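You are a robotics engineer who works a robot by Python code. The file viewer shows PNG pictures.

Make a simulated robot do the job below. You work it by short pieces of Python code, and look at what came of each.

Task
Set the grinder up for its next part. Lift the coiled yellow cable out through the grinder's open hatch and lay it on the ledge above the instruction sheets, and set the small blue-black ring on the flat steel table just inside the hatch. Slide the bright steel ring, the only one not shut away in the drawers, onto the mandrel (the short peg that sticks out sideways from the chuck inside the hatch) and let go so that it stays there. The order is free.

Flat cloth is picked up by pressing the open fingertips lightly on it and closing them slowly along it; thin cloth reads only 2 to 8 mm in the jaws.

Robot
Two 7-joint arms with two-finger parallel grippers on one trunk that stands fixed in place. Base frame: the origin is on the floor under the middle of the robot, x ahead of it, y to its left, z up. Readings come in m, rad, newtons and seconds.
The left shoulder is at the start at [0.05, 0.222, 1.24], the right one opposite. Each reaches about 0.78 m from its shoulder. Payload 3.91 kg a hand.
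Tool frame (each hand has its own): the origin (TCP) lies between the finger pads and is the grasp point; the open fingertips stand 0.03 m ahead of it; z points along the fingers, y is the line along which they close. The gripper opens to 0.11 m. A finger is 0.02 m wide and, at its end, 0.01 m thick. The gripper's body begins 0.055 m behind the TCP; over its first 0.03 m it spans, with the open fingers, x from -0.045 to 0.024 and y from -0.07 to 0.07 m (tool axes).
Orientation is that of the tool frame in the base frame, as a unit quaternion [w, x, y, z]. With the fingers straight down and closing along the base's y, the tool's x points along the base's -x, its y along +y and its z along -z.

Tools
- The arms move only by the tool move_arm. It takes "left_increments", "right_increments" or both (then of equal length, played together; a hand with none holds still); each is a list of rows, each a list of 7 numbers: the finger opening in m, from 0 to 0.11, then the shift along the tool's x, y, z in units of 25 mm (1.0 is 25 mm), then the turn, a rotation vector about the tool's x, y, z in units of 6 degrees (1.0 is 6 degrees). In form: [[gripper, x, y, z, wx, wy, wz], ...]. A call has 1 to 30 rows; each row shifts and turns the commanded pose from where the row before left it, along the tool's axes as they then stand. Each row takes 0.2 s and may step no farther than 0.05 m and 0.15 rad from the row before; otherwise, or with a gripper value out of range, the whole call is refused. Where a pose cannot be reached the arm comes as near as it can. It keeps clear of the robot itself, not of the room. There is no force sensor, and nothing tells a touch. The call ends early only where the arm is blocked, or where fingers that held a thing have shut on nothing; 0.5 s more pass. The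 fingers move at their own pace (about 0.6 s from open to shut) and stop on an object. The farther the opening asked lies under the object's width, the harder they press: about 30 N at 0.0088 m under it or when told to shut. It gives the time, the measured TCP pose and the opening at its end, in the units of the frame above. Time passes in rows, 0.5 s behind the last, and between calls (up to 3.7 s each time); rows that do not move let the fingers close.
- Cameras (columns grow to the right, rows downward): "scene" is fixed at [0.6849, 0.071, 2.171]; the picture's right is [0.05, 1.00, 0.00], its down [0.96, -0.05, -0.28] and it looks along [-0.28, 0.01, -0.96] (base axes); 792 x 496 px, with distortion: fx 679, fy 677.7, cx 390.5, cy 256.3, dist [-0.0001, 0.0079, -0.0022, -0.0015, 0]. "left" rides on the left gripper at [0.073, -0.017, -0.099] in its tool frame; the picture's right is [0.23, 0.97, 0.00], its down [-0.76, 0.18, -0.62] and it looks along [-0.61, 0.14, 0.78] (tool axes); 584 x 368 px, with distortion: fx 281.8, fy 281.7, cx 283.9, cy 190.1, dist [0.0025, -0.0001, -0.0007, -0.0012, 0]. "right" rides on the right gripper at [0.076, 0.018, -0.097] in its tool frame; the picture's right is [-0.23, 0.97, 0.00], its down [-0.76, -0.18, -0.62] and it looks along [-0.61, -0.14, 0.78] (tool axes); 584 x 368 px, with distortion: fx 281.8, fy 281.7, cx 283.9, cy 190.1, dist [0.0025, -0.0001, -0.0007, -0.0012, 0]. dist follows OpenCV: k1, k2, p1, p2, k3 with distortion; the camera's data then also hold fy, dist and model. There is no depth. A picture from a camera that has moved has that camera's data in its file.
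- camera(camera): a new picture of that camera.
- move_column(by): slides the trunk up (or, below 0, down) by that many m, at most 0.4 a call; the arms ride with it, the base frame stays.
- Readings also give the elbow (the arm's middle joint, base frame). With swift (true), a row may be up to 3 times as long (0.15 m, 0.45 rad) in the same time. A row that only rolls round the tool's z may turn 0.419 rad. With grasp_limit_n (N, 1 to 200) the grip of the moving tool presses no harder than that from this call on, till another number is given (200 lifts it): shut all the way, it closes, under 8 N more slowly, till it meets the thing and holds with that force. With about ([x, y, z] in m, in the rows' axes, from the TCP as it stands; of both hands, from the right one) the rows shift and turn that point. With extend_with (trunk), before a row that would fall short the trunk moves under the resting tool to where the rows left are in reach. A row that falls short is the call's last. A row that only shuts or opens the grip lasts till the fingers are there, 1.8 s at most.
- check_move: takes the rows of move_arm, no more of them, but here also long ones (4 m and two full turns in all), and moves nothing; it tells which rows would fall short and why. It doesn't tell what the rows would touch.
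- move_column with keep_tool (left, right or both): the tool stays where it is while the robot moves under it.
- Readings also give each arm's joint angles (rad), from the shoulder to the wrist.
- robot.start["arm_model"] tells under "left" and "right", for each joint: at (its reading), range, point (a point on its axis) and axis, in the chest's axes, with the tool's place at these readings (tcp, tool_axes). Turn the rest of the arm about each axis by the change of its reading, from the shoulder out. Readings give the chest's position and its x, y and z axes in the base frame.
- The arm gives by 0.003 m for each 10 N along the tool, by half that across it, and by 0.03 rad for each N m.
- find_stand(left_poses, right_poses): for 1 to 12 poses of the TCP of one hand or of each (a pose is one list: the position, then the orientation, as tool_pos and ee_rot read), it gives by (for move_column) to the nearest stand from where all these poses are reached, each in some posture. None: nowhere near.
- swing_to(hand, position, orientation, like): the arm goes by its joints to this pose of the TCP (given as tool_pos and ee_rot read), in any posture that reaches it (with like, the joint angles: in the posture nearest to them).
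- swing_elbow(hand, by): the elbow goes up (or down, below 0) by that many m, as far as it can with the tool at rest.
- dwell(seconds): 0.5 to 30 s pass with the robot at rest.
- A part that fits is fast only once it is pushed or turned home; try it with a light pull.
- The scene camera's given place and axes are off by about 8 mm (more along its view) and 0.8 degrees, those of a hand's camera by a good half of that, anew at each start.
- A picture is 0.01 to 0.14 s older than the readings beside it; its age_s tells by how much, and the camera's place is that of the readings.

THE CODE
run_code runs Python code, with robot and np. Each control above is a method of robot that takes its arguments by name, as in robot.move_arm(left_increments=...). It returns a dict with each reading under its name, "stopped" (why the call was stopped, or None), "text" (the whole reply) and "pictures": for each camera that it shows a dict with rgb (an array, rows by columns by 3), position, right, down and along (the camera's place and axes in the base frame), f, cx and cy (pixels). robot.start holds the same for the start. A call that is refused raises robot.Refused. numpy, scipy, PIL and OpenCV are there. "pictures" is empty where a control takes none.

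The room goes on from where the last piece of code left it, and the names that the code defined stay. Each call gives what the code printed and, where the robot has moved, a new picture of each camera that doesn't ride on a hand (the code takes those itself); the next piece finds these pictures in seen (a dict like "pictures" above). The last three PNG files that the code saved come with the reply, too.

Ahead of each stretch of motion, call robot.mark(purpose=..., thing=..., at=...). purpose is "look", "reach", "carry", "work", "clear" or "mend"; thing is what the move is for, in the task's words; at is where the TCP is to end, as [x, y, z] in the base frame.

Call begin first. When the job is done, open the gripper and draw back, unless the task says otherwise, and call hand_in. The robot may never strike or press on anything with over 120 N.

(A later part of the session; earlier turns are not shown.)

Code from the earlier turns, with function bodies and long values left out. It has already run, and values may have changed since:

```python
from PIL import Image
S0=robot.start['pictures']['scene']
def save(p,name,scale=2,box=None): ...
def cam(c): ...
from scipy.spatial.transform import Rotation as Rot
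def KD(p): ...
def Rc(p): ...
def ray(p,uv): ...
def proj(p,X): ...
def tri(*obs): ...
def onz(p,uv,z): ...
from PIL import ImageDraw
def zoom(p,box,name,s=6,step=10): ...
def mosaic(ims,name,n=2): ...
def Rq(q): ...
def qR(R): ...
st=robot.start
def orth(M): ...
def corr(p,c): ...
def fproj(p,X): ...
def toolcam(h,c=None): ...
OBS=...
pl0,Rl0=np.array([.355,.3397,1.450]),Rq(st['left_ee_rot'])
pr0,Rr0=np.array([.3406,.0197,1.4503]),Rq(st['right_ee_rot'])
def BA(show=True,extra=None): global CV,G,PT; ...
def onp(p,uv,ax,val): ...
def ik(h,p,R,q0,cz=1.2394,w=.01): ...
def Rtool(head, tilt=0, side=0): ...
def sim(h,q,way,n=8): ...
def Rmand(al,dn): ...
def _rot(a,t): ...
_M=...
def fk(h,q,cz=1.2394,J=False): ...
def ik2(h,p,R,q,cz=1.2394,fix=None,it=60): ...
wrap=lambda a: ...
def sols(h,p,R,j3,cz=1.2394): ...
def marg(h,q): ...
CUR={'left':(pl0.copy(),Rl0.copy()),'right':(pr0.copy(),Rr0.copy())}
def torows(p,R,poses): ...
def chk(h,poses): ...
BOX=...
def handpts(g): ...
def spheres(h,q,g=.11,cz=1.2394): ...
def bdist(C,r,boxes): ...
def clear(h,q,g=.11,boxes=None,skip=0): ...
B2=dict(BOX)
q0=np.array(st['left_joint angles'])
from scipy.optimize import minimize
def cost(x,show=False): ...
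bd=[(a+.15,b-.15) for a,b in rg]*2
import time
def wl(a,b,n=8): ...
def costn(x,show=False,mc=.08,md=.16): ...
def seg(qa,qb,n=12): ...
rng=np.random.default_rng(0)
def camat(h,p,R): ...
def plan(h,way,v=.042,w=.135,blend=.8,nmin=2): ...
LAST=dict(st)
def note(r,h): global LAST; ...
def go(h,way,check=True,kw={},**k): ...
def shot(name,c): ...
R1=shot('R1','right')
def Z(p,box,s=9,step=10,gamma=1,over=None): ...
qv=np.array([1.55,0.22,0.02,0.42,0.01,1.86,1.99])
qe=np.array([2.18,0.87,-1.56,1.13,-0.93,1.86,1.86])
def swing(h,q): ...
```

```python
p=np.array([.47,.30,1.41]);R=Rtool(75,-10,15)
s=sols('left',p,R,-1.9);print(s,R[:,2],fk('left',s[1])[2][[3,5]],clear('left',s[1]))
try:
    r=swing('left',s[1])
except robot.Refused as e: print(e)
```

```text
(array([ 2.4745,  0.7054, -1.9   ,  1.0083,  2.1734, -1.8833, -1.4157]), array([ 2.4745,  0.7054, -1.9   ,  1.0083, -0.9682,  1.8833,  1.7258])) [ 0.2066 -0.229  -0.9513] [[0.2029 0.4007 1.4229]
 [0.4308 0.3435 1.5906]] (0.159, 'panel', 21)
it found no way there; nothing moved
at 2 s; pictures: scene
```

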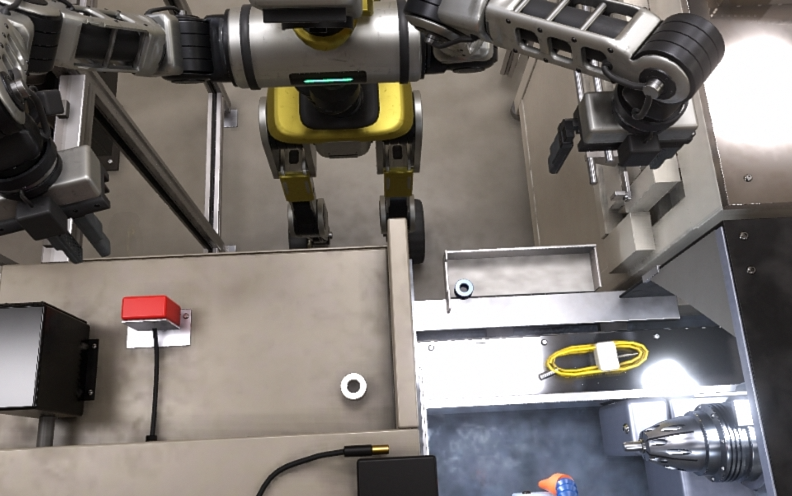

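```python
B2['rhand']=([.33,-.35,1.44],[.48,-.18,1.72])
BOX['right'][1][2]=1.275
def costn(x,show=False,mc=.07,md=.11,qs=None):
    Q=[q0 if qs is None else qs]+list(x.reshape(-1,7));c=0
    for a,b in zip(Q[:-1],Q[1:]):
        T,dev,sink,cl=seg(a,b);L=np.linalg.norm(np.diff(T,axis=0),axis=1).sum()
        c+=L+2000*(max(0,dev-md)**2+max(0,sink-.01)**2+max(0,mc-cl)**2)+.01*np.sum((a-b)**2)
        if show:print('  T',np.round(T[::2],2).tolist(),np.round(T[-1],3),'dev %.3f sink %.3f clear %.3f len %.2f'%(dev,sink,cl,L),'\n  W',np.round(wl(a,b)[1],2).tolist(),'z',fk('left',b)[1][:,2],'x',fk('left',b)[1][:,0])
    qe=Q[-1];p,R,_=fk('left',qe)
    c+=1.1*np.linalg.norm(p-[.39,.24,1.1])+.15*Rot.from_matrix(R.T@Rtool(260,10)).magnitude()**2+1*max(0,qe[2]+1.2)**2+3*max(0,.7+qe[5])**2+3*max(0,.7-qe[3])**2
    return c
out=[]
for k in range(6):
    x=np.array([1.2,.6,-1.,1.3,1,-1.5,2])+rng.normal(0,.4,7)
    s=minimize(lambda x:costn(x,md=.17),x,bounds=bd[:7],method='SLSQP',options=dict(maxiter=50));out.append(s)
for s in sorted(out,key=lambda s:s.fun)[:2]: print(s.fun,np.round(s.x,2));costn(s.x,True)
out2=[]
for k in range(10):
    x=np.array([1.6,.1,.3,1,.5,.2,2.3,1.4,.8,-1.3,1.6,1.3,-1.6,2.3])+rng.normal(0,.35,14)
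    s=minimize(costn,x,bounds=bd,method='SLSQP',options=dict(maxiter=60));out2.append(s)
out2.sort(key=lambda s:s.fun)
for s in out2[:5]: print(s.fun,np.round(s.x,2));costn(s.x,True)
```

```text
2.859356003295824 [ 2.64  1.   -1.13  0.97 -1.81 -1.61  2.85]
  T [[0.36, 0.34, 1.45], [0.16, 0.6, 1.54], [-0.08, 0.61, 1.7], [-0.11, 0.56, 1.83], [-0.07, 0.58, 1.82], [-0.06, 0.55, 1.74]] [-0.018  0.503  1.698] dev 0.172 sink 0.000 clear 0.098 len 1.01 
  W [[0.36, 0.34, 1.64], [0.24, 0.45, 1.67], [0.13, 0.5, 1.68], [0.04, 0.5, 1.69], [0.0, 0.47, 1.7], [0.02, 0.45, 1.72], [0.08, 0.46, 1.72], [0.17, 0.5, 1.68]] z [-0.9951 -0.0107  0.0978] x [0.0876 0.3574 0.9299]
3.271932803151003 [ 1.72  0.79 -0.2   1.45 -1.45 -1.74 -0.67]
  T [[0.36, 0.34, 1.45], [0.26, 0.59, 1.46], [0.13, 0.69, 1.58], [0.13, 0.69, 1.69], [0.18, 0.68, 1.68], [0.18, 0.63, 1.61]] [0.173 0.578 1.562] dev 0.174 sink 0.008 clear 0.070 len 0.81 
  W [[0.36, 0.34, 1.64], [0.32, 0.44, 1.61], [0.27, 0.51, 1.58], [0.22, 0.54, 1.58], [0.19, 0.54, 1.59], [0.19, 0.51, 1.6], [0.23, 0.47, 1.6], [0.29, 0.43, 1.58]] z [-0.6306  0.772  -0.0795] x [-0.4624 -0.456  -0.7604]
1.6661295405993273 [ 2.3   0.75  1.56  0.2   0.08 -1.09  1.29  2.31  0.74 -1.16  0.67  0.78 -1.86  0.98]
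  T [[0.36, 0.34, 1.45], [0.41, 0.5, 1.48], [0.44, 0.63, 1.54], [0.44, 0.71, 1.62], [0.45, 0.71, 1.68], [0.47, 0.67, 1.67]] [0.471 0.636 1.633] dev 0.091 sink 0.000 clear 0.070 len 0.59 
  W [[0.36, 0.34, 1.64], [0.36, 0.39, 1.64], [0.36, 0.45, 1.63], [0.36, 0.5, 1.61], [0.36, 0.54, 1.59], [0.36, 0.59, 1.57], [0.35, 0.63, 1.53], [0.34, 0.66, 1.5]] z [ 0.6957 -0.1386  0.7048] x [-0.714  -0.241   0.6574]
  T [[0.47, 0.64, 1.63], [0.47, 0.63, 1.61], [0.46, 0.62, 1.6], [0.46, 0.6, 1.59], [0.46, 0.57, 1.57], [0.47, 0.55, 1.52]] [0.476 0.541 1.495] dev 0.019 sink 0.000 clear 0.070 len 0.18 
  W [[0.34, 0.66, 1.5], [0.31, 0.67, 1.51], [0.29, 0.66, 1.54], [0.27, 0.64, 1.58], [0.27, 0.61, 1.61], [0.29, 0.56, 1.64], [0.33, 0.51, 1.65], [0.38, 0.46, 1.64]] z [ 0.5257  0.4162 -0.7419] x [-0.0296 -0.8626 -0.5049]
1.6795987874382412 [ 2.28  0.86  1.41  0.18  0.32 -0.96  1.58  2.39  0.88 -1.16  0.67  0.59 -1.86  0.73]
  T [[0.36, 0.34, 1.45], [0.41, 0.5, 1.47], [0.42, 0.65, 1.53], [0.41, 0.74, 1.6], [0.41, 0.77, 1.65], [0.42, 0.74, 1.64]] [0.426 0.717 1.612] dev 0.065 sink 0.000 clear 0.070 len 0.58 
  W [[0.36, 0.34, 1.64], [0.36, 0.4, 1.64], [0.35, 0.46, 1.63], [0.35, 0.52, 1.61], [0.34, 0.57, 1.58], [0.33, 0.62, 1.55], [0.32, 0.66, 1.51], [0.3, 0.7, 1.47]] z [0.6513 0.0873 0.7538] x [-0.7587  0.063   0.6483]
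  T [[0.43, 0.72, 1.61], [0.42, 0.71, 1.6], [0.41, 0.69, 1.59], [0.41, 0.67, 1.57], [0.41, 0.65, 1.55], [0.4, 0.64, 1.52]] [0.4   0.632 1.498] dev 0.013 sink 0.000 clear 0.070 len 0.15 
  W [[0.3, 0.7, 1.47], [0.27, 0.71, 1.49], [0.24, 0.7, 1.52], [0.22, 0.68, 1.55], [0.22, 0.65, 1.59], [0.24, 0.61, 1.62], [0.27, 0.57, 1.64], [0.32, 0.53, 1.63]] z [ 0.4374  0.5434 -0.7165] x [-0.0047 -0.7954 -0.606 ]
1.7751138626109033 [ 2.11 -0.19  0.12  0.48  1.47  1.44  2.45  1.68  0.83 -1.07  1.25  1.98 -0.94  1.92]
  T [[0.36, 0.34, 1.45], [0.36, 0.39, 1.49], [0.37, 0.42, 1.55], [0.38, 0.42, 1.6], [0.41, 0.39, 1.65], [0.46, 0.34, 1.67]] [0.493 0.313 1.672] dev 0.111 sink 0.000 clear 0.071 len 0.37 
  W [[0.36, 0.34, 1.64], [0.34, 0.35, 1.67], [0.32, 0.33, 1.69], [0.33, 0.3, 1.71], [0.34, 0.26, 1.72], [0.37, 0.22, 1.71], [0.41, 0.17, 1.68], [0.45, 0.13, 1.64]] z [0.2012 0.9664 0.1601] x [-0.9191  0.2428 -0.3104]
  T [[0.49, 0.31, 1.67], [0.5, 0.36, 1.74], [0.51, 0.34, 1.78], [0.55, 0.29, 1.76], [0.6, 0.23, 1.65], [0.63, 0.21, 1.48]] [0.614 0.218 1.381] dev 0.111 sink 0.000 clear 0.068 len 0.60 
  W [[0.45, 0.13, 1.64], [0.46, 0.19, 1.64], [0.46, 0.23, 1.63], [0.46, 0.27, 1.61], [0.47, 0.29, 1.58], [0.48, 0.31, 1.54], [0.49, 0.33, 1.49], [0.49, 0.35, 1.43]] z [ 0.6459 -0.7188 -0.2572] x [-0.3897 -0.6002  0.6985]
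1.859007542285636 [ 1.49 -0.02  0.21  0.47  0.79  1.7   2.5   2.17  0.71 -1.12  0.68  1.82 -1.07  1.88]
  T [[0.36, 0.34, 1.45], [0.37, 0.4, 1.45], [0.38, 0.45, 1.46], [0.4, 0.46, 1.47], [0.45, 0.45, 1.47], [0.51, 0.42, 1.44]] [0.549 0.395 1.408] dev 0.111 sink 0.000 clear 0.070 len 0.32 
  W [[0.36, 0.34, 1.64], [0.37, 0.36, 1.63], [0.4, 0.36, 1.63], [0.44, 0.35, 1.61], [0.49, 0.32, 1.57], [0.54, 0.29, 1.52], [0.59, 0.26, 1.43], [0.62, 0.24, 1.33]] z [-0.3822  0.8166  0.4325] x [-0.8717 -0.474   0.1245]
  T [[0.55, 0.4, 1.41], [0.59, 0.43, 1.53], [0.62, 0.42, 1.63], [0.64, 0.39, 1.68], [0.64, 0.36, 1.67], [0.62, 0.35, 1.62]] [0.6   0.359 1.582] dev 0.111 sink 0.000 clear 0.070 len 0.43 
  W [[0.62, 0.24, 1.33], [0.6, 0.27, 1.39], [0.58, 0.3, 1.45], [0.55, 0.33, 1.5], [0.52, 0.36, 1.54], [0.49, 0.38, 1.56], [0.46, 0.41, 1.58], [0.43, 0.44, 1.59]] z [ 0.8928 -0.4452 -0.0684] x [-0.2938 -0.6909  0.6606]
2.0758142497352994 [ 2.29 -0.25  0.64  1.75 -0.2   1.86  2.65  2.82  1.06 -1.11  2.36 -2.05 -0.68  2.7 ]
  T [[0.36, 0.34, 1.45], [0.29, 0.4, 1.44], [0.22, 0.43, 1.44], [0.14, 0.42, 1.45], [0.08, 0.39, 1.46], [0.03, 0.33, 1.47]] [0.009 0.297 1.47 ] dev 0.111 sink 0.011 clear 0.107 len 0.44 
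  W [[0.36, 0.34, 1.64], [0.33, 0.38, 1.63], [0.3, 0.4, 1.62], [0.26, 0.41, 1.62], [0.22, 0.41, 1.62], [0.18, 0.4, 1.62], [0.14, 0.37, 1.63], [0.11, 0.33, 1.62]] z [-0.552  -0.1914 -0.8116] x [ 0.4512 -0.887  -0.0977]
  T [[0.01, 0.3, 1.47], [-0.12, 0.22, 1.5], [-0.18, 0.12, 1.53], [-0.18, 0.07, 1.56], [-0.17, 0.05, 1.56], [-0.13, 0.07, 1.51]] [-0.111  0.081  1.479] dev 0.110 sink 0.000 clear 0.090 len 0.46 
  W [[0.11, 0.33, 1.62], [0.02, 0.32, 1.61], [-0.04, 0.29, 1.59], [-0.07, 0.25, 1.56], [-0.07, 0.22, 1.54], [-0.05, 0.2, 1.53], [-0.01, 0.2, 1.51], [0.03, 0.21, 1.5]] z [-0.719  -0.688  -0.0987] x [ 0.2686 -0.406   0.8735]
at 2 s; pictures: none, as the robot has not moved
```

```python
import os;print(os.cpu_count())
def brot(a,t):
    K=np.array([[0,-a[2],a[1]],[a[2],0,-a[0]],[-a[1],a[0],0]]);return np.eye(3)+np.sin(t)[:,None,None]*K+(1-np.cos(t))[:,None,None]*(K@K)
def bfk(h,q,cz=1.2394):
    P,A,at,tcp,TA,_=_M[h];N=len(q);R=np.tile(np.eye(3),(N,1,1));t=np.tile([0,0,cz],(N,1)).astype(float);pts=[];ax=[]
    for i in range(7):
        pts.append(R@P[i]+t);ax.append(R@A[i]);Ri=brot(A[i],q[:,i]-at[i]);t=t+np.einsum('nij,nj->ni',R,P[i]-Ri@P[i]);R=R@Ri
    p=R@tcp+t;pts=np.stack(pts,1);ax=np.stack(ax,1)
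    return p,R@TA,pts,np.concatenate([np.cross(ax,p[:,None]-pts),ax],2).transpose(0,2,1)
def bstep(h,q,p,R,it=3,lam=1e-3,mg=.04):
    rg=_M[h][5];lo=rg[:,0]+mg;hi=rg[:,1]-mg
    for _ in range(it):
        P,Q,pts,J=bfk(h,q);e=np.c_[(p-P)*3,Rot.from_matrix(R@Q.transpose(0,2,1)).as_rotvec()];J[:,:3]*=3
        sol=lambda J,e:np.einsum('nji,nj->ni',J,np.linalg.solve(J@J.transpose(0,2,1)+lam*np.eye(6),e[...,None])[...,0])
        d=sol(J,e);bad=(q+d>hi)|(q+d<lo)
        if bad.any():
            d0=(np.clip(q+d,lo,hi)-q)*bad;d=d0+sol(J*(~bad)[:,None,:],e-np.einsum('nij,nj->ni',J,d0))
        d/=np.maximum(1,np.abs(d).max(1)/.3)[:,None];q=np.clip(q+d,lo,hi)
    P,Q,pts,J=bfk(h,q);e=np.c_[(p-P)*3,Rot.from_matrix(R@Q.transpose(0,2,1)).as_rotvec()]
    return q,np.linalg.norm(e,axis=1),pts
def bclear(p,R,pts,g=.11,boxes=None):
    H=handpts(g);C=[p[:,None]+np.einsum('nij,kj->nki',R,H[:,:3])];r=list(H[:,3])
    for s in(.75,1):C.append((pts[:,1]+(pts[:,3]-pts[:,1])*s)[:,None]);r.append(.055)
    for s in(.25,.5,.75):C.append((pts[:,3]+(pts[:,5]-pts[:,3])*s)[:,None]);r.append(.045)
    C=np.concatenate(C,1);N,K,_=C.shape
    return bdist(C.reshape(-1,3),np.tile(r,N),boxes or BOX).reshape(N,-1).min(1)
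def dry(h,ps,q=None,every=3):
    q=np.array(LAST[h+'_joint angles'] if q is None else q)[None]
    for i,(p,R,g) in enumerate(ps):
        q1,e,pts=bstep(h,q,np.array(p)[None],R[None],it=5);dq=np.abs(q1-q).max();q=q1
        if every and(i%every==every-1 or i==len(ps)-1):print(i,np.round(p,3),np.round(q[0],2),'e %.3f dq %.2f'%(e[0],dq),'elb',np.round(pts[0,3],2),clear(h,q[0],g))
    return q[0]
keep=CUR['right'];CUR['right']=(pr0,Rr0);dry('right',plan('right',[([.44,-.25,1.48],Rtool(193,-17),.02)]),st['right_joint angles']);CUR['right']=keep
print(fk('right',LAST['right_joint angles'])[0])
def roll(X,pe,Re,nw,n=9):
    N=len(X);q=np.tile(q0,(N,1));p=np.tile(pl0,(N,1));R=np.tile(Rl0,(N,1,1));c=np.zeros(N);rows=np.zeros(N);W=[]
    for k in range(nw+1):
        if k<nw: p2=X[:,6*k:6*k+3];rv=X[:,6*k+3:6*k+6]
        else: p2=np.tile(pe,(N,1));rv=Rot.from_matrix(Re@R.transpose(0,2,1)).as_rotvec()
        a=np.linalg.norm(p2-p,axis=1)/.042;b=np.linalg.norm(rv,axis=1)/.135;m=np.maximum(a,b);rows+=m;c+=m+.5*a+.3*b
        for s in np.linspace(0,1,n+1)[1:]:
            pp=p+(p2-p)*s;RR=Rot.from_rotvec(rv*s).as_matrix()@R
            q1,e,pts=bstep('left',q,pp,RR);dq=np.abs(q1-q).max(1)/(m/n+1e-3);q=q1
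            c+=100*np.maximum(0,e-.003)+200*np.maximum(0,.05-bclear(pp,RR,pts))+50*np.maximum(0,-.25-q[:,1])+10*np.maximum(0,dq-.35)+20*np.maximum(0,.25-q[:,3])
        p,R=pp,RR;W.append((p,R))
    return c,q,rows,W
def cem(mu,sg,pe,Re,nw,term,it=22,N=300,seed=0):
    rng=np.random.default_rng(seed);C=np.diag(np.array(sg)**2.);mu=np.array(mu,float);best=(1e9,None)
    for i in range(it):
        X=rng.multivariate_normal(mu,C,N)
        if best[1] is not None:X[0]=best[1]
        c,q,rows,_=roll(X,pe,Re,nw);c+=term(q);o=np.argsort(c)[:N//8]
        best=(c[o[0]],X[o[0]].copy(),q[o[0]],rows[o[0]]);D=X[o]-mu;C=.5*C+.5*D.T@D/len(o);mu=X[o].mean(0)
    return best
t=time.time()
pe=np.array([.40,.25,1.13]);Re=Rtool(262,10)
term=lambda q:15*np.maximum(0,q[:,2]+1.1)
b=cem([.6,.45,1.62,0,-1.6,0, .65,.3,1.45,1.5,0,0],[.06,.08,.08,.6,.4,.6]*2,pe,Re,2,term,it=12,N=200);print(b,time.time()-t)
```

```text
2
2 [ 0.37  -0.059  1.459] [ 2.78  0.1  -2.15  1.   -0.45  1.92 -2.45] e 0.000 dq 0.09 elb [ 0.17 -0.24  1.51] (0.126, 'wall', 7)
5 [ 0.411 -0.171  1.471] [ 2.78  0.33 -2.21  1.03 -0.65  1.88 -2.75] e 0.000 dq 0.11 elb [ 0.16 -0.3   1.5 ] (0.096, 'fence', 21)
8 [ 0.44 -0.25  1.48] [ 2.69  0.48 -2.1   0.93 -0.87  1.91 -2.96] e 0.000 dq 0.14 elb [ 0.18 -0.34  1.48] (0.056, 'fence', 21)
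[ 0.4409 -0.2499  1.4818]
(np.float64(104.01298206123808), array([ 0.5578,  0.5655,  1.5916,  0.7665, -1.3123,  0.2178,  0.6388,  0.2058,  1.4839,  1.7046, -1.0842, -0.1477]), array([ 1.1439,  0.956 , -0.7497,  1.9231,  1.6299, -1.9671,  2.3383]), np.float64(44.34609931922013)) 4.095206022262573
at 2 s; pictures: none, as the robot has not moved
```

```python
t=time.time();cands=[]
rng=np.random.default_rng(1)
inits=[[.56,.5,1.6,.7,-1.3,.2,.64,.25,1.48,1.5,-1,-.1],[.5,.5,1.45,1.4,-.5,0,.65,.3,1.45,0,-.5,-1.2],[.6,.4,1.35,0,-1.3,0,.62,.25,1.35,1.5,0,0],[.45,.55,1.55,1.5,-.5,.5,.62,.3,1.5,1,0,-1],[.62,.35,1.5,0,-1.5,.8,.6,.25,1.4,1,0,0],[.5,.42,1.3,1,-.3,.5,.62,.3,1.3,.5,-1,-.5]]
for k,mu in enumerate(inits):
    b=cem(mu,[.06,.08,.08,.5,.5,.5]*2,pe,Re,2,term,it=30,N=300,seed=k);cands.append(b);print(round(b[0],1),np.round(b[1],2),np.round(b[2],2),round(b[3],1),round(time.time()-t))
```

```text
110.0 [ 0.59  0.56  1.55  0.5  -1.74  0.73  0.57  0.23  1.51  2.83 -0.89  0.9 ] [ 1.2   0.99 -0.83  1.92  1.66 -1.92  2.33] 48.9 14
118.6 [ 0.38  0.42  1.43  0.1  -0.13 -0.24  0.38  0.43  1.42  0.53 -0.76 -1.24] [ 2.51 -0.36  2.53  1.88  0.87  1.18 -2.59] 36.8 28
118.6 [ 0.38  0.42  1.43  0.12 -0.13 -0.28  0.39  0.43  1.43  0.48 -0.78 -1.22] [ 2.51 -0.36  2.53  1.88  0.87  1.18 -2.59] 36.9 43
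85.4 [ 0.49  0.64  1.65  1.83 -0.63  0.01  0.64  0.27  1.55  1.49  0.24 -1.29] [ 1.14  0.96 -0.75  1.92  1.63 -1.97  2.34] 43.8 57
118.6 [ 0.39  0.42  1.43  0.1  -0.16 -0.27  0.39  0.43  1.43  0.5  -0.78 -1.19] [ 2.51 -0.36  2.53  1.88  0.87  1.18 -2.59] 36.9 72
118.6 [ 0.39  0.43  1.43  0.12 -0.15 -0.26  0.39  0.43  1.43  0.51 -0.77 -1.22] [ 2.51 -0.36  2.53  1.88  0.87  1.18 -2.59] 36.9 87
at 2 s; pictures: none, as the robot has not moved
```

```python
BOX['unseen']=([-.2,.66,1.2],[1.2,1.,2.2])
t=time.time();c2=[]
for k,mu in enumerate([[.49,.55,1.65,1.83,-.63,0,.64,.25,1.55,1.49,.24,-1.29],[.52,.53,1.6,1.5,-.9,.3,.64,.22,1.5,1.6,0,-1.],[.45,.53,1.6,1.9,-.3,.3,.62,.25,1.6,1.3,0,-1.3]]):
    b=cem(mu,[.03,.04,.05,.25,.25,.25]*2,pe,Re,2,term,it=40,N=400,seed=k);c2.append(b);print(round(b[0],1),np.round(b[1],2),np.round(b[2],2),round(b[3],1),round(time.time()-t))
b=min(c2,key=lambda b:b[0]);W=roll(b[1][None],pe,Re,2)[3];way=[(p[0],R[0],.07) for p,R in W]
ps=plan('left',way);print(len(ps));dry('left',ps,every=2)
```

```text
74.6 [ 0.63  0.54  1.47  1.96  1.29 -1.25  0.63  0.34  1.42  0.55  1.39 -0.78] [ 1.15  0.96 -0.75  1.92  1.63 -1.96  2.34] 41.3 28
76.2 [ 0.65  0.52  1.52  2.03  0.44 -0.77  0.64  0.36  1.48  1.04  1.24 -1.28] [ 1.14  0.96 -0.75  1.92  1.63 -1.97  2.34] 42.0 53
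74.9 [ 0.62  0.52  1.52  2.03  1.07 -1.17  0.66  0.37  1.48  0.7   1.21 -0.7 ] [ 1.15  0.96 -0.76  1.92  1.63 -1.96  2.34] 41.3 76
43
1 [0.372 0.352 1.451] [ 2.74 -0.19  2.23  1.    0.32  1.97  2.35] e 0.000 dq 0.09 elb [0.18 0.18 1.51] (0.128, 'doorF', 7)
3 [0.399 0.373 1.453] [ 2.62 -0.16  2.25  0.82  0.14  1.96  2.23] e 0.000 dq 0.09 elb [0.21 0.19 1.49] (0.124, 'doorF', 7)
5 [0.427 0.393 1.455] [ 2.5  -0.14  2.23  0.69 -0.01  1.92  2.09] e 0.000 dq 0.07 elb [0.24 0.2  1.47] (0.127, 'doorF', 7)
7 [0.454 0.413 1.457] [ 2.4  -0.15  2.2   0.62 -0.14  1.81  1.96] e 0.000 dq 0.06 elb [0.26 0.19 1.45] (0.123, 'wall', 22)
9 [0.482 0.434 1.458] [ 2.32 -0.17  2.16  0.64 -0.26  1.64  1.86] e 0.000 dq 0.10 elb [0.27 0.19 1.43] (0.099, 'wall', 22)
11 [0.509 0.455 1.46 ] [ 2.26 -0.21  2.12  0.72 -0.37  1.41  1.8 ] e 0.000 dq 0.12 elb [0.28 0.18 1.42] (0.079, 'wall', 22)
13 [0.537 0.475 1.462] [ 2.2  -0.24  2.06  0.81 -0.49  1.16  1.78] e 0.000 dq 0.13 elb [0.29 0.17 1.4 ] (0.065, 'wall', 22)
15 [0.565 0.496 1.464] [ 2.12 -0.25  1.98  0.9  -0.63  0.9   1.82] e 0.000 dq 0.13 elb [0.3  0.17 1.39] (0.059, 'wall', 22)
17 [0.592 0.516 1.466] [ 2.02 -0.23  1.84  0.94 -0.79  0.65  1.94] e 0.000 dq 0.13 elb [0.32 0.17 1.36] (0.053, 'wall', 21)
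19 [0.618 0.534 1.467] [ 1.87 -0.17  1.6   0.95 -0.97  0.41  2.17] e 0.000 dq 0.13 elb [0.33 0.19 1.33] (0.054, 'doorT', 14)
21 [0.627 0.518 1.463] [ 1.54 -0.13  0.96  1.13 -1.08 -0.08  2.69] e 0.000 dq 0.44 elb [0.35 0.2  1.24] (0.053, 'doorT', 14)
23 [0.628 0.485 1.456] [ 1.29  0.07  0.44  1.32 -0.51 -0.55  2.51] e 0.000 dq 0.23 elb [0.34 0.25 1.17] (0.064, 'doorT', 14)
25 [0.628 0.452 1.449] [ 1.26  0.15  0.3   1.42 -0.24 -0.85  2.28] e 0.000 dq 0.15 elb [0.33 0.27 1.17] (0.075, 'back', 7)
27 [0.629 0.419 1.442] [ 1.29  0.19  0.22  1.45 -0.09 -1.12  2.11] e 0.000 dq 0.13 elb [0.34 0.28 1.18] (0.083, 'back', 7)
29 [0.63  0.386 1.435] [ 1.37  0.21  0.16  1.42  0.   -1.37  1.97] e 0.000 dq 0.12 elb [0.34 0.29 1.2 ] (0.091, 'back', 0)
31 [0.63  0.353 1.428] [ 1.47  0.21  0.1   1.32  0.06 -1.57  1.86] e 0.000 dq 0.10 elb [0.34 0.29 1.23] (0.081, 'back', 0)
33 [0.606 0.327 1.394] [ 1.47  0.2   0.08  1.35  0.13 -1.83  1.77] e 0.000 dq 0.15 elb [0.34 0.28 1.23] (0.097, 'back', 0)
35 [0.556 0.308 1.33 ] [ 1.38  0.56 -0.3   1.53  0.77 -1.97  2.09] e 0.000 dq 0.37 elb [0.3  0.38 1.21] (0.105, 'doorF', 21)
37 [0.506 0.289 1.265] [ 1.35  0.8  -0.54  1.68  1.21 -1.96  2.26] e 0.000 dq 0.16 elb [0.26 0.43 1.21] (0.072, 'panel', 21)
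39 [0.455 0.271 1.201] [ 1.27  0.91 -0.66  1.81  1.46 -1.96  2.32] e 0.000 dq 0.11 elb [0.24 0.45 1.2 ] (0.051, 'panel', 21)
41 [0.41  0.254 1.143] [ 1.17  0.95 -0.74  1.91  1.61 -1.97  2.34] e 0.000 dq 0.06 elb [0.22 0.46 1.18] (0.037, 'knobs', 21)
42 [0.4  0.25 1.13] [ 1.14  0.96 -0.75  1.92  1.63 -1.97  2.34] e 0.000 dq 0.03 elb [0.22 0.46 1.18] (0.033, 'knobs', 21)
at 2 s; pictures: none, as the robot has not moved
```

```python
S=CV['S0']
for uv in[(654,249),(680,181),(678,160)]: X=onp(S,uv,1,.566);print(X)
print(onz(S,(635,250),onp(S,(654,249),1,.566)[2]),onz(S,(654,182),onp(S,(680,181),1,.566)[2]))
BOX['block']=([.1,.515,.8],[.3,.6,1.16])
term=lambda q:25*np.maximum(0,q[:,2]+1.8)
t=time.time();c3=[]
for k,mu in enumerate([[.62,.52,1.5,2.0,1.15,-1.2,.52,.3,1.38,.4,2.0,-1.0],[.62,.52,1.52,2.0,.8,-1.,.54,.3,1.38,.6,2.0,-1.2]]):
    b=cem(mu,[.02,.02,.03,.2,.2,.2]*2,pe,Re,2,term,it=40,N=400,seed=k);c3.append(b);print(round(b[0],1),np.round(b[1],2),np.round(b[2],2),round(b[3],1),round(time.time()-t))
b=min(c3,key=lambda b:b[0]);W=roll(b[1][None],pe,Re,2)[3];way=[(p[0],R[0],.07) for p,R in W]
ps=plan('left',way);print(len(ps));qq=dry('left',ps,every=2)
for p,R,g in way:print(p,R[:,2],R[:,0])
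r=chk('left',ps[1::2]+[ps[-1],([.389,.2185,.985],Rtool(262,10),.07)])
```

```text
[0.3423 0.566  0.9964]
[0.27   0.566  1.1403]
[0.2354 0.566  1.1466]
[0.3424 0.5312 0.9964] [0.2696 0.523  1.1403]
69.5 [ 0.63  0.55  1.53  2.11  1.19 -1.4   0.47  0.4   1.39  0.41  2.04 -1.28] [ 2.26  1.04 -2.16  1.92  2.03 -1.38  2.18] 46.0 28
69.5 [ 0.63  0.55  1.53  2.12  1.18 -1.41  0.47  0.39  1.37  0.5   2.05 -1.36] [ 2.26  1.04 -2.16  1.92  2.03 -1.38  2.18] 46.2 53
48
1 [0.371 0.352 1.454] [ 2.75 -0.19  2.23  1.    0.31  1.97  2.35] e 0.000 dq 0.09 elb [0.17 0.18 1.51] (0.131, 'doorF', 7)
3 [0.397 0.372 1.462] [ 2.64 -0.15  2.27  0.81  0.13  1.96  2.23] e 0.000 dq 0.09 elb [0.2  0.19 1.49] (0.133, 'doorF', 7)
5 [0.424 0.392 1.469] [ 2.53 -0.13  2.25  0.66 -0.02  1.92  2.08] e 0.000 dq 0.08 elb [0.23 0.2  1.48] (0.141, 'doorF', 7)
7 [0.45  0.412 1.477] [ 2.45 -0.14  2.22  0.59 -0.14  1.8   1.93] e 0.000 dq 0.07 elb [0.25 0.2  1.46] (0.136, 'wall', 21)
9 [0.476 0.433 1.484] [ 2.39 -0.17  2.19  0.62 -0.25  1.62  1.82] e 0.000 dq 0.10 elb [0.26 0.19 1.45] (0.116, 'wall', 22)
11 [0.503 0.453 1.492] [ 2.35 -0.21  2.15  0.72 -0.35  1.37  1.75] e 0.000 dq 0.13 elb [0.27 0.18 1.44] (0.099, 'wall', 22)
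13 [0.529 0.473 1.499] [ 2.31 -0.24  2.1   0.83 -0.46  1.1   1.72] e 0.000 dq 0.14 elb [0.27 0.17 1.43] (0.086, 'wall', 22)
15 [0.555 0.493 1.506] [ 2.25 -0.25  2.03  0.92 -0.59  0.82  1.73] e 0.000 dq 0.14 elb [0.28 0.17 1.42] (0.078, 'wall', 22)
17 [0.582 0.514 1.514] [ 2.17 -0.23  1.89  0.97 -0.74  0.53  1.83] e 0.000 dq 0.14 elb [0.3  0.17 1.4 ] (0.07, 'wall', 21)
19 [0.608 0.534 1.521] [ 2.01 -0.17  1.61  0.95 -0.89  0.23  2.06] e 0.000 dq 0.17 elb [0.32 0.19 1.36] (0.066, 'wall', 21)
21 [0.624 0.546 1.523] [ 1.68  0.01  0.9   0.97 -0.72 -0.19  2.45] e 0.000 dq 0.43 elb [0.34 0.24 1.28] (0.067, 'unseen', 0)
23 [0.61  0.532 1.51 ] [ 1.5   0.15  0.55  1.19 -0.28 -0.65  2.3 ] e 0.000 dq 0.22 elb [0.34 0.28 1.24] (0.08, 'doorF', 25)
25 [0.592 0.515 1.494] [ 1.49  0.2   0.5   1.33 -0.1  -1.03  2.13] e 0.000 dq 0.18 elb [0.34 0.29 1.23] (0.081, 'doorF', 25)
27 [0.574 0.497 1.479] [ 1.52  0.25  0.47  1.37 -0.03 -1.37  2.01] e 0.000 dq 0.16 elb [0.34 0.3  1.24] (0.084, 'doorF', 24)
29 [0.557 0.48  1.463] [ 1.59  0.3   0.43  1.34  0.01 -1.66  1.91] e 0.000 dq 0.14 elb [0.33 0.32 1.26] (0.091, 'doorF', 24)
31 [0.539 0.463 1.448] [ 1.66  0.34  0.38  1.26  0.03 -1.9   1.83] e 0.000 dq 0.12 elb [0.33 0.33 1.28] (0.093, 'doorT', 7)
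33 [0.521 0.446 1.432] [ 1.71  0.71 -0.22  1.16  0.75 -1.97  2.1 ] e 0.000 dq 0.34 elb [0.27 0.41 1.29] (0.084, 'doorF', 23)
35 [0.503 0.429 1.417] [ 1.95  0.86 -0.8   1.04  1.23 -1.97  2.13] e 0.000 dq 0.28 elb [0.24 0.44 1.33] (0.073, 'panel', 21)
37 [0.485 0.412 1.401] [ 2.25  0.86 -1.43  0.92  1.66 -1.97  2.04] e 0.000 dq 0.33 elb [0.21 0.44 1.37] (0.092, 'doorT', 0)
39 [0.467 0.392 1.377] [ 2.43  0.82 -1.92  0.94  2.   -1.96  1.94] e 0.000 dq 0.17 elb [0.2  0.43 1.4 ] (0.104, 'doorT', 0)
41 [0.448 0.355 1.314] [ 2.39  0.96 -1.91  1.31  2.05 -1.87  2.07] e 0.000 dq 0.19 elb [0.18 0.45 1.37] (0.084, 'panel', 21)
43 [0.43  0.314 1.243] [ 2.31  1.05 -1.94  1.61  2.06 -1.72  2.15] e 0.000 dq 0.14 elb [0.18 0.47 1.34] (0.053, 'panel', 21)
45 [0.411 0.274 1.172] [ 2.21  1.08 -1.97  1.83  2.02 -1.55  2.19] e 0.000 dq 0.10 elb [0.18 0.48 1.33] (0.039, 'panel', 21)
47 [0.4  0.25 1.13] [ 2.14  1.07 -2.01  1.92  1.98 -1.44  2.21] e 0.000 dq 0.04 elb [0.19 0.47 1.32] (0.036, 'panel', 21)
[0.6308 0.5511 1.5276] [0.5916 0.6656 0.4549] [-0.1603 -0.4559  0.8755]
[0.4676 0.3958 1.3861] [ 0.1395 -0.1391 -0.9804] [ 0.183  -0.9694  0.1636]
[0.4  0.25 1.13] [-0.0242 -0.172  -0.9848] [-0.1371 -0.9752  0.1736]
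left hand would fall short: row 24, 25, 26 (row 24: the arm would meet the robot's body; short by 0.02 m and 0.017 rad; another posture of the arm reaches the last pose; with extend_with the robot looks for a place from which the rows are in reach)
at 2 s; pictures: scene
```

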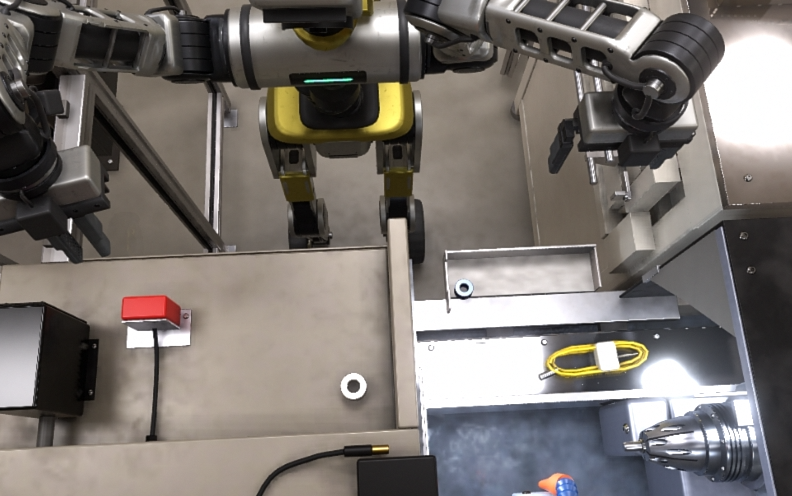

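```python
def wayof(x,nw=2):
    W=roll(np.array(x)[None],pe,Re,nw)[3];return [(p[0],R[0],.07) for p,R in W]
def oracle(way,tail=True):
    w=list(way)+([([.389,.2185,.985],Rtool(262,10),.07),([.40,.05,1.1],Rtool(230,0),.07)] if tail else [])
    return robot.check_move(left_increments=torows(*CUR['left'],w))['text']
for b in cands[:1]+cands[3:4]+c2+c3:
    t=time.time();print(np.round(b[1],2),oracle(wayof(b[1]))[:150],round(time.time()-t,2))
```

```text
[ 0.59  0.56  1.55  0.5  -1.74  0.73  0.57  0.23  1.51  2.83 -0.89  0.9 ] every row is in reach 0.31
[ 0.49  0.64  1.65  1.83 -0.63  0.01  0.64  0.27  1.55  1.49  0.24 -1.29] every row is in reach 0.24
[ 0.63  0.54  1.47  1.96  1.29 -1.25  0.63  0.34  1.42  0.55  1.39 -0.78] every row is in reach 0.49
[ 0.65  0.52  1.52  2.03  0.44 -0.77  0.64  0.36  1.48  1.04  1.24 -1.28] every row is in reach 0.38
[ 0.62  0.52  1.52  2.03  1.07 -1.17  0.66  0.37  1.48  0.7   1.21 -0.7 ] every row is in reach 0.54
[ 0.63  0.55  1.53  2.11  1.19 -1.4   0.47  0.4   1.39  0.41  2.04 -1.28] every row is in reach 0.79
[ 0.63  0.55  1.53  2.12  1.18 -1.41  0.47  0.39  1.37  0.5   2.05 -1.36] every row is in reach 0.69
at 2 s; pictures: scene
```

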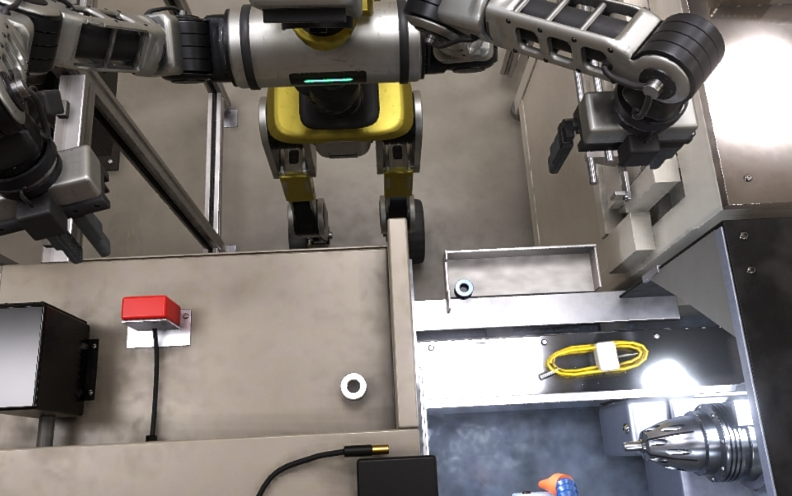

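```python
def first(x):
    w=wayof(x);ps=plan('left',w[:2],w=.146,v=.046,blend=.6);return w,ps
for x in([.63,.54,1.53,2.11,1.15,-1.3,.62,.44,1.49,.2,.55,-.33],[.62,.53,1.53,2.05,1.07,-1.2,.63,.43,1.50,.3,.6,-.35],[.62,.53,1.53,2.05,1.07,-1.2,.60,.43,1.48,.25,.65,-.4],[.61,.52,1.53,2.05,.9,-1.1,.61,.42,1.49,.35,.6,-.45]):
    w,ps=first(x);q=dry('left',ps,every=0)
    tail=[([.48,.37,1.37],Rtool(275,10,-5),.07),([.40,.05,1.1],Rtool(230,0),.07)]
    print(len(ps),np.round(q,2),w[1][1][:,2],oracle((ps+tail)[:30],False)[:140] if len(ps)<=28 else None)
```

```text
25 [ 1.41  0.09  0.39  1.39 -0.18 -0.97  2.23] [0.9095 0.3744 0.1806] every row is in reach
25 [ 1.47 -0.03  0.5   1.34 -0.29 -0.86  2.14] [0.8913 0.3968 0.2192] every row is in reach
25 [ 1.43 -0.06  0.53  1.51 -0.28 -1.05  2.1 ] [0.913  0.3824 0.142 ] left hand would fall short: row 27 (row 27: the arm would meet the robot's body; short by 0.281 m and 0.541 rad; another posture of the arm 
24 [ 1.44 -0.09  0.58  1.48 -0.2  -0.95  2.14] [0.915  0.3341 0.2259] every row is in reach
at 2 s; pictures: scene
```

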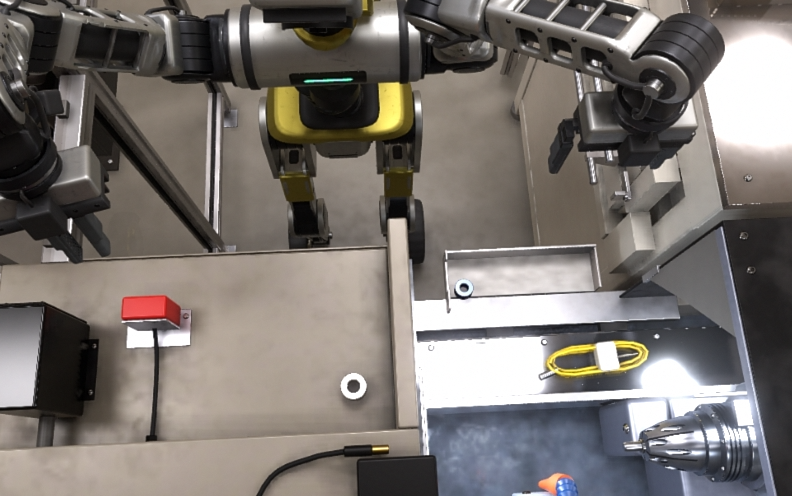

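```python
w,ps=first([.63,.54,1.53,2.11,1.15,-1.3,.62,.44,1.49,.2,.55,-.33]);dry('left',ps,every=3)
robot.mark(purpose='reach',thing='small blue-black ring',at=[.389,.2185,.985])
r=go('left',w[:2],w=.146,v=.046,blend=.6)
L1=shot('L1','left');save(L1,'l.png')
```

```text
2 [0.389 0.365 1.46 ] [ 2.68 -0.16  2.27  0.86  0.18  1.97  2.29] e 0.000 dq 0.11 elb [0.19 0.19 1.5 ] (0.132, 'doorF', 7)
5 [0.433 0.396 1.473] [ 2.5  -0.13  2.23  0.62 -0.05  1.9   2.05] e 0.000 dq 0.08 elb [0.24 0.2  1.47] (0.146, 'doorT', 7)
8 [0.476 0.428 1.485] [ 2.38 -0.16  2.17  0.59 -0.24  1.65  1.86] e 0.000 dq 0.10 elb [0.26 0.19 1.45] (0.115, 'wall', 22)
11 [0.519 0.459 1.498] [ 2.31 -0.23  2.11  0.74 -0.4   1.25  1.77] e 0.000 dq 0.14 elb [0.27 0.17 1.43] (0.087, 'wall', 22)
14 [0.562 0.491 1.51 ] [ 2.22 -0.25  1.99  0.89 -0.6   0.81  1.79] e 0.000 dq 0.15 elb [0.29 0.17 1.41] (0.072, 'wall', 22)
17 [0.606 0.522 1.523] [ 2.03 -0.19  1.68  0.93 -0.85  0.36  2.04] e 0.000 dq 0.15 elb [0.32 0.19 1.37] (0.064, 'wall', 21)
20 [0.627 0.512 1.519] [ 1.55  0.01  0.68  1.09 -0.64 -0.33  2.57] e 0.000 dq 0.42 elb [0.35 0.24 1.25] (0.07, 'back', 7)
23 [0.621 0.45  1.494] [ 1.41  0.09  0.4   1.37 -0.21 -0.89  2.27] e 0.000 dq 0.16 elb [0.34 0.26 1.21] (0.083, 'back', 7)
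24 [0.62 0.44 1.49] [ 1.41  0.09  0.39  1.39 -0.18 -0.97  2.23] e 0.000 dq 0.08 elb [0.34 0.26 1.21] (0.085, 'back', 7)
25 rows stopped None pos [0.6185 0.4401 1.4903] err [-1.5  0.1  0.3] rot err [-0.29 -0.01  0.14] grip 0.0698 q [1.588, -0.183, 0.803, 1.4, -0.339, -0.883, 1.826] elb [0.3442, 0.1806, 1.2616] chest 1.2393
at 8 s; pictures: scene, l.png
```

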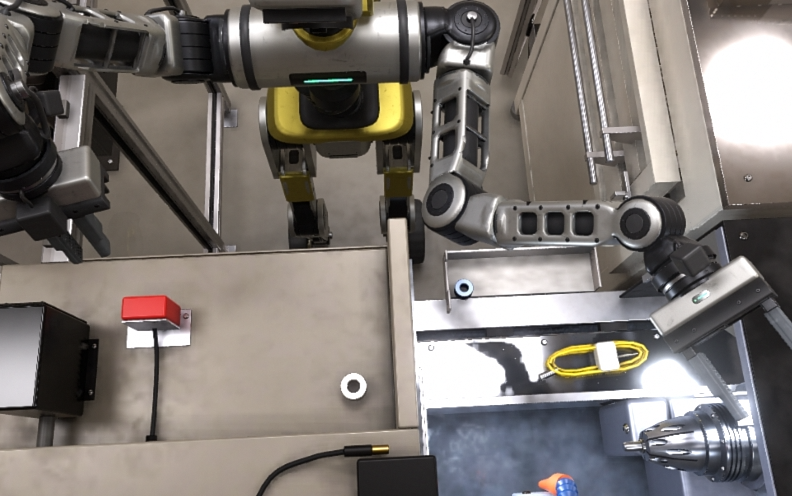

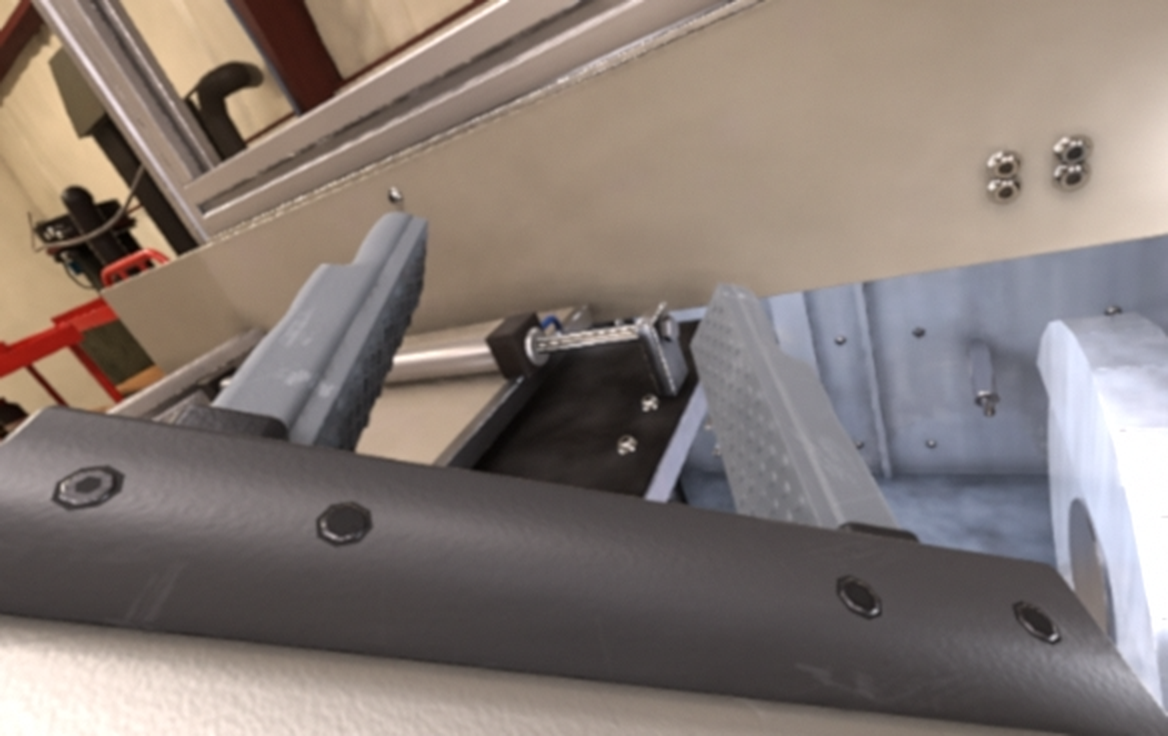

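```python
q0s,pl0s,Rl0s=q0.copy(),pl0.copy(),Rl0.copy()
q0=np.array(LAST['left_joint angles']);pl0,Rl0=CUR['left']
pe=np.array([.405,.245,1.10]);Re=Rtool(264,8)
c4=[]
rv=Rot.from_matrix(Rtool(275,20,-10)@Rl0.T).as_rotvec()
for k in range(2):
    b=cem([.5,.34,1.38,*rv],[.03,.03,.03,.2,.2,.2],pe,Re,1,term,it=25,N=300,seed=k);c4.append(b);print(round(b[0],1),np.round(b[1],2),np.round(b[2],2),round(b[3],1))
b=min(c4,key=lambda b:b[0]);way=wayof(b[1],1);ps=plan('left',way);print(len(ps),way[0][1]);dry('left',ps,every=2);print(oracle(ps))
for p,R in[([.47,.3,1.25],Rtool(265,10,-5)),([.5,.32,1.35],Rtool(270,10,-10))]:
    qe=sols('left',p,R,-2.1)[0];T,dev,sink,cl=seg(q0,qe);print(qe,np.round(T,2).tolist(),dev,sink,cl)
```

```text
36.5 [ 0.5   0.36  1.34  1.07  1.24 -1.63] [ 2.21  1.   -2.19  1.94  1.96 -1.3   2.25] 23.8
159.7 [ 0.5   0.39  1.38 -0.22  0.98 -1.41] [ 2.43 -0.36  2.53  1.88 -2.22 -1.11  0.54] 20.7
26 [[-0.6944 -0.7185  0.0397]
 [-0.6838  0.6417 -0.3474]
 [ 0.2241 -0.2684 -0.9369]]
1 [0.612 0.435 1.48 ] [ 1.58 -0.14  0.79  1.44 -0.22 -1.08  1.69] e 0.000 dq 0.13 elb [0.35 0.19 1.26] (0.052, 'wall', 21)
3 [0.598 0.426 1.462] [ 1.59 -0.07  0.78  1.46 -0.1  -1.38  1.53] e 0.000 dq 0.15 elb [0.35 0.22 1.26] (0.071, 'wall', 21)
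5 [0.584 0.417 1.445] [ 1.62  0.02  0.77  1.42 -0.04 -1.64  1.39] e 0.000 dq 0.13 elb [0.35 0.24 1.27] (0.093, 'wall', 21)
7 [0.571 0.409 1.428] [ 1.65  0.09  0.75  1.33  0.   -1.86  1.28] e 0.000 dq 0.11 elb [0.34 0.26 1.28] (0.091, 'doorF', 25)
9 [0.557 0.4   1.411] [ 1.55  0.39  0.35  1.21  0.53 -1.97  1.46] e 0.000 dq 0.52 elb [0.32 0.34 1.25] (0.063, 'doorF', 24)
11 [0.543 0.391 1.394] [ 1.59  0.64 -0.07  1.07  1.01 -1.96  1.49] e 0.000 dq 0.18 elb [0.29 0.4  1.26] (0.054, 'doorF', 23)
13 [0.53  0.383 1.376] [ 1.75  0.77 -0.54  0.93  1.38 -1.97  1.39] e 0.000 dq 0.25 elb [0.26 0.42 1.3 ] (0.059, 'doorF', 23)
15 [0.516 0.374 1.359] [ 1.99  0.81 -1.14  0.81  1.76 -1.97  1.22] e 0.000 dq 0.32 elb [0.25 0.43 1.34] (0.076, 'doorF', 23)
17 [0.501 0.363 1.337] [ 2.18  0.78 -1.69  0.8   2.07 -1.97  1.06] e 0.000 dq 0.21 elb [0.24 0.42 1.37] (0.085, 'doorF', 11)
19 [0.476 0.334 1.279] [ 2.15  0.94 -1.73  1.22  2.07 -1.84  1.38] e 0.000 dq 0.23 elb [0.21 0.45 1.34] (0.069, 'panel', 21)
21 [0.449 0.3   1.211] [ 2.11  1.05 -1.79  1.58  2.03 -1.67  1.73] e 0.000 dq 0.18 elb [0.19 0.47 1.32] (0.041, 'panel', 21)
23 [0.422 0.266 1.142] [ 2.04  1.08 -1.87  1.83  1.94 -1.51  2.08] e 0.000 dq 0.17 elb [0.19 0.48 1.31] (0.031, 'panel', 21)
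25 [0.405 0.245 1.1  ] [ 1.99  1.06 -1.92  1.94  1.87 -1.42  2.29] e 0.000 dq 0.07 elb [0.2  0.47 1.3 ] (0.031, 'panel', 21)
every row is in reach
[ 2.3681  0.8964 -2.1     1.448   2.1501 -1.6088  1.9688] [[0.62, 0.44, 1.49], [0.57, 0.39, 1.61], [0.52, 0.31, 1.68], [0.49, 0.23, 1.72], [0.47, 0.15, 1.71], [0.48, 0.1, 1.67], [0.5, 0.08, 1.6], [0.52, 0.09, 1.53], [0.54, 0.13, 1.45], [0.53, 0.19, 1.37], [0.51, 0.25, 1.31], [0.47, 0.3, 1.25]] 0.3973269368065674 0.0 0.04071771180653276
[ 2.4456  0.7123 -2.1     1.0479  2.2007 -1.7492  1.8835] [[0.62, 0.44, 1.49], [0.58, 0.37, 1.6], [0.55, 0.29, 1.68], [0.52, 0.2, 1.7], [0.51, 0.13, 1.69], [0.52, 0.09, 1.65], [0.53, 0.08, 1.6], [0.55, 0.1, 1.53], [0.55, 0.14, 1.48], [0.55, 0.2, 1.43], [0.53, 0.26, 1.38], [0.5, 0.32, 1.35]] 0.37317211728635735 0.0 0.041737488672055297
at 8 s; pictures: scene
```

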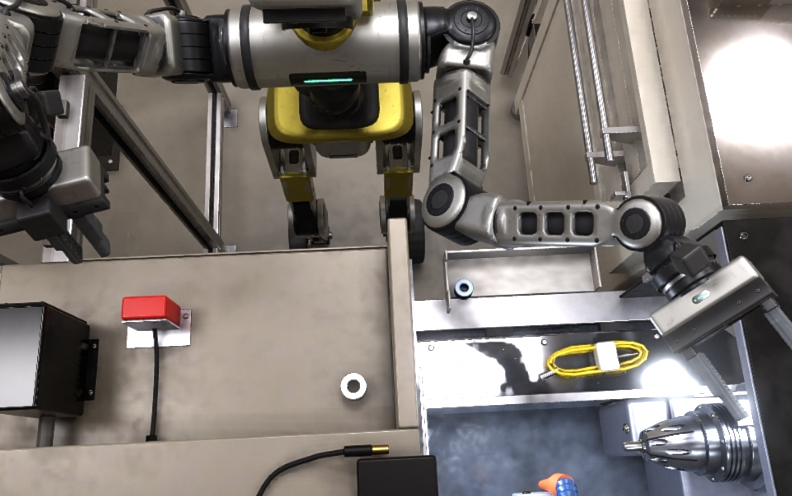

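```python
for wy in([.505,.335,1.34],[.5,.35,1.34]):
    way2=[(np.array(wy),way[0][1],.062),(pe,Re,.06)];ps=plan('left',way2);txt=oracle(ps);q=dry('left',ps,every=3);print(txt)
    if 'every row' in txt and q[2]<-1.5:break
else: raise RuntimeError
r=go('left',way2)
L2=shot('L2','left');save(L2,'l.png')
```

```text
2 [0.606 0.427 1.471] [ 1.58 -0.11  0.78  1.46 -0.16 -1.22  1.61] e 0.000 dq 0.15 elb [0.35 0.2  1.26] (0.058, 'wall', 21)
5 [0.586 0.409 1.446] [ 1.61 -0.01  0.77  1.44 -0.05 -1.63  1.41] e 0.000 dq 0.12 elb [0.35 0.23 1.27] (0.086, 'wall', 21)
8 [0.567 0.391 1.42 ] [ 1.66  0.09  0.72  1.31  0.   -1.95  1.24] e 0.000 dq 0.10 elb [0.34 0.26 1.28] (0.097, 'doorT', 14)
11 [0.547 0.373 1.395] [ 1.57  0.6  -0.05  1.13  0.98 -1.96  1.54] e 0.000 dq 0.18 elb [0.3  0.39 1.26] (0.06, 'doorF', 23)
14 [0.527 0.355 1.369] [ 1.81  0.77 -0.73  0.94  1.52 -1.97  1.4 ] e 0.000 dq 0.26 elb [0.26 0.42 1.31] (0.067, 'doorF', 23)
17 [0.507 0.337 1.34 ] [ 2.12  0.76 -1.54  0.85  2.   -1.97  1.16] e 0.000 dq 0.23 elb [0.25 0.41 1.36] (0.095, 'doorF', 23)
20 [0.467 0.301 1.249] [ 2.03  0.97 -1.6   1.42  2.01 -1.79  1.61] e 0.000 dq 0.19 elb [0.22 0.46 1.32] (0.053, 'panel', 21)
23 [0.423 0.261 1.142] [ 1.92  1.08 -1.71  1.83  1.9  -1.57  2.11] e 0.000 dq 0.17 elb [0.2  0.47 1.29] (0.027, 'panel', 21)
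25 [0.405 0.245 1.1  ] [ 1.87  1.08 -1.77  1.94  1.83 -1.49  2.31] e 0.000 dq 0.07 elb [0.2  0.47 1.28] (0.026, 'panel', 21)
left hand would fall short: row 25, 26, 27, 28 (row 25: the arm would meet the robot's body; short by 0.029 m and 0.07 rad; another posture of the arm reaches the last pose; with extend_with the robot looks for a place from which the rows are in reach)
2 [0.605 0.429 1.471] [ 1.58 -0.11  0.78  1.46 -0.16 -1.23  1.61] e 0.000 dq 0.15 elb [0.35 0.2  1.26] (0.059, 'wall', 21)
5 [0.585 0.413 1.446] [ 1.61  0.    0.77  1.43 -0.04 -1.64  1.4 ] e 0.000 dq 0.13 elb [0.35 0.24 1.27] (0.09, 'wall', 21)
8 [0.564 0.398 1.42 ] [ 1.66  0.11  0.73  1.3   0.01 -1.96  1.23] e 0.000 dq 0.10 elb [0.34 0.27 1.28] (0.093, 'doorT', 14)
11 [0.544 0.383 1.394] [ 1.58  0.62 -0.06  1.11  1.01 -1.96  1.52] e 0.000 dq 0.18 elb [0.29 0.39 1.26] (0.056, 'doorF', 23)
14 [0.523 0.367 1.369] [ 1.83  0.79 -0.77  0.92  1.55 -1.97  1.37] e 0.000 dq 0.26 elb [0.26 0.42 1.31] (0.066, 'doorF', 23)
17 [0.502 0.35  1.339] [ 2.15  0.78 -1.61  0.84  2.04 -1.97  1.12] e 0.000 dq 0.22 elb [0.24 0.42 1.36] (0.093, 'doorF', 23)
20 [0.463 0.309 1.247] [ 2.08  0.99 -1.67  1.43  2.03 -1.77  1.59] e 0.000 dq 0.20 elb [0.21 0.46 1.32] (0.051, 'panel', 21)
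23 [0.421 0.263 1.142] [ 1.98  1.08 -1.79  1.83  1.92 -1.54  2.1 ] e 0.000 dq 0.17 elb [0.2  0.48 1.3 ] (0.028, 'panel', 21)
25 [0.405 0.245 1.1  ] [ 1.93  1.07 -1.84  1.94  1.85 -1.46  2.3 ] e 0.000 dq 0.07 elb [0.2  0.47 1.29] (0.028, 'panel', 21)
every row is in reach
26 rows stopped None pos [0.4031 0.2433 1.0992] err [-1.9 -1.7 -0.8] rot err [-0.04 -0.01  0.07] grip 0.0609 q [1.84, 1.08, -1.733, 1.95, 1.817, -1.499, 2.327] elb [0.2056, 0.4749, 1.2771] chest 1.2393
at 15 s; pictures: scene, l.png
```

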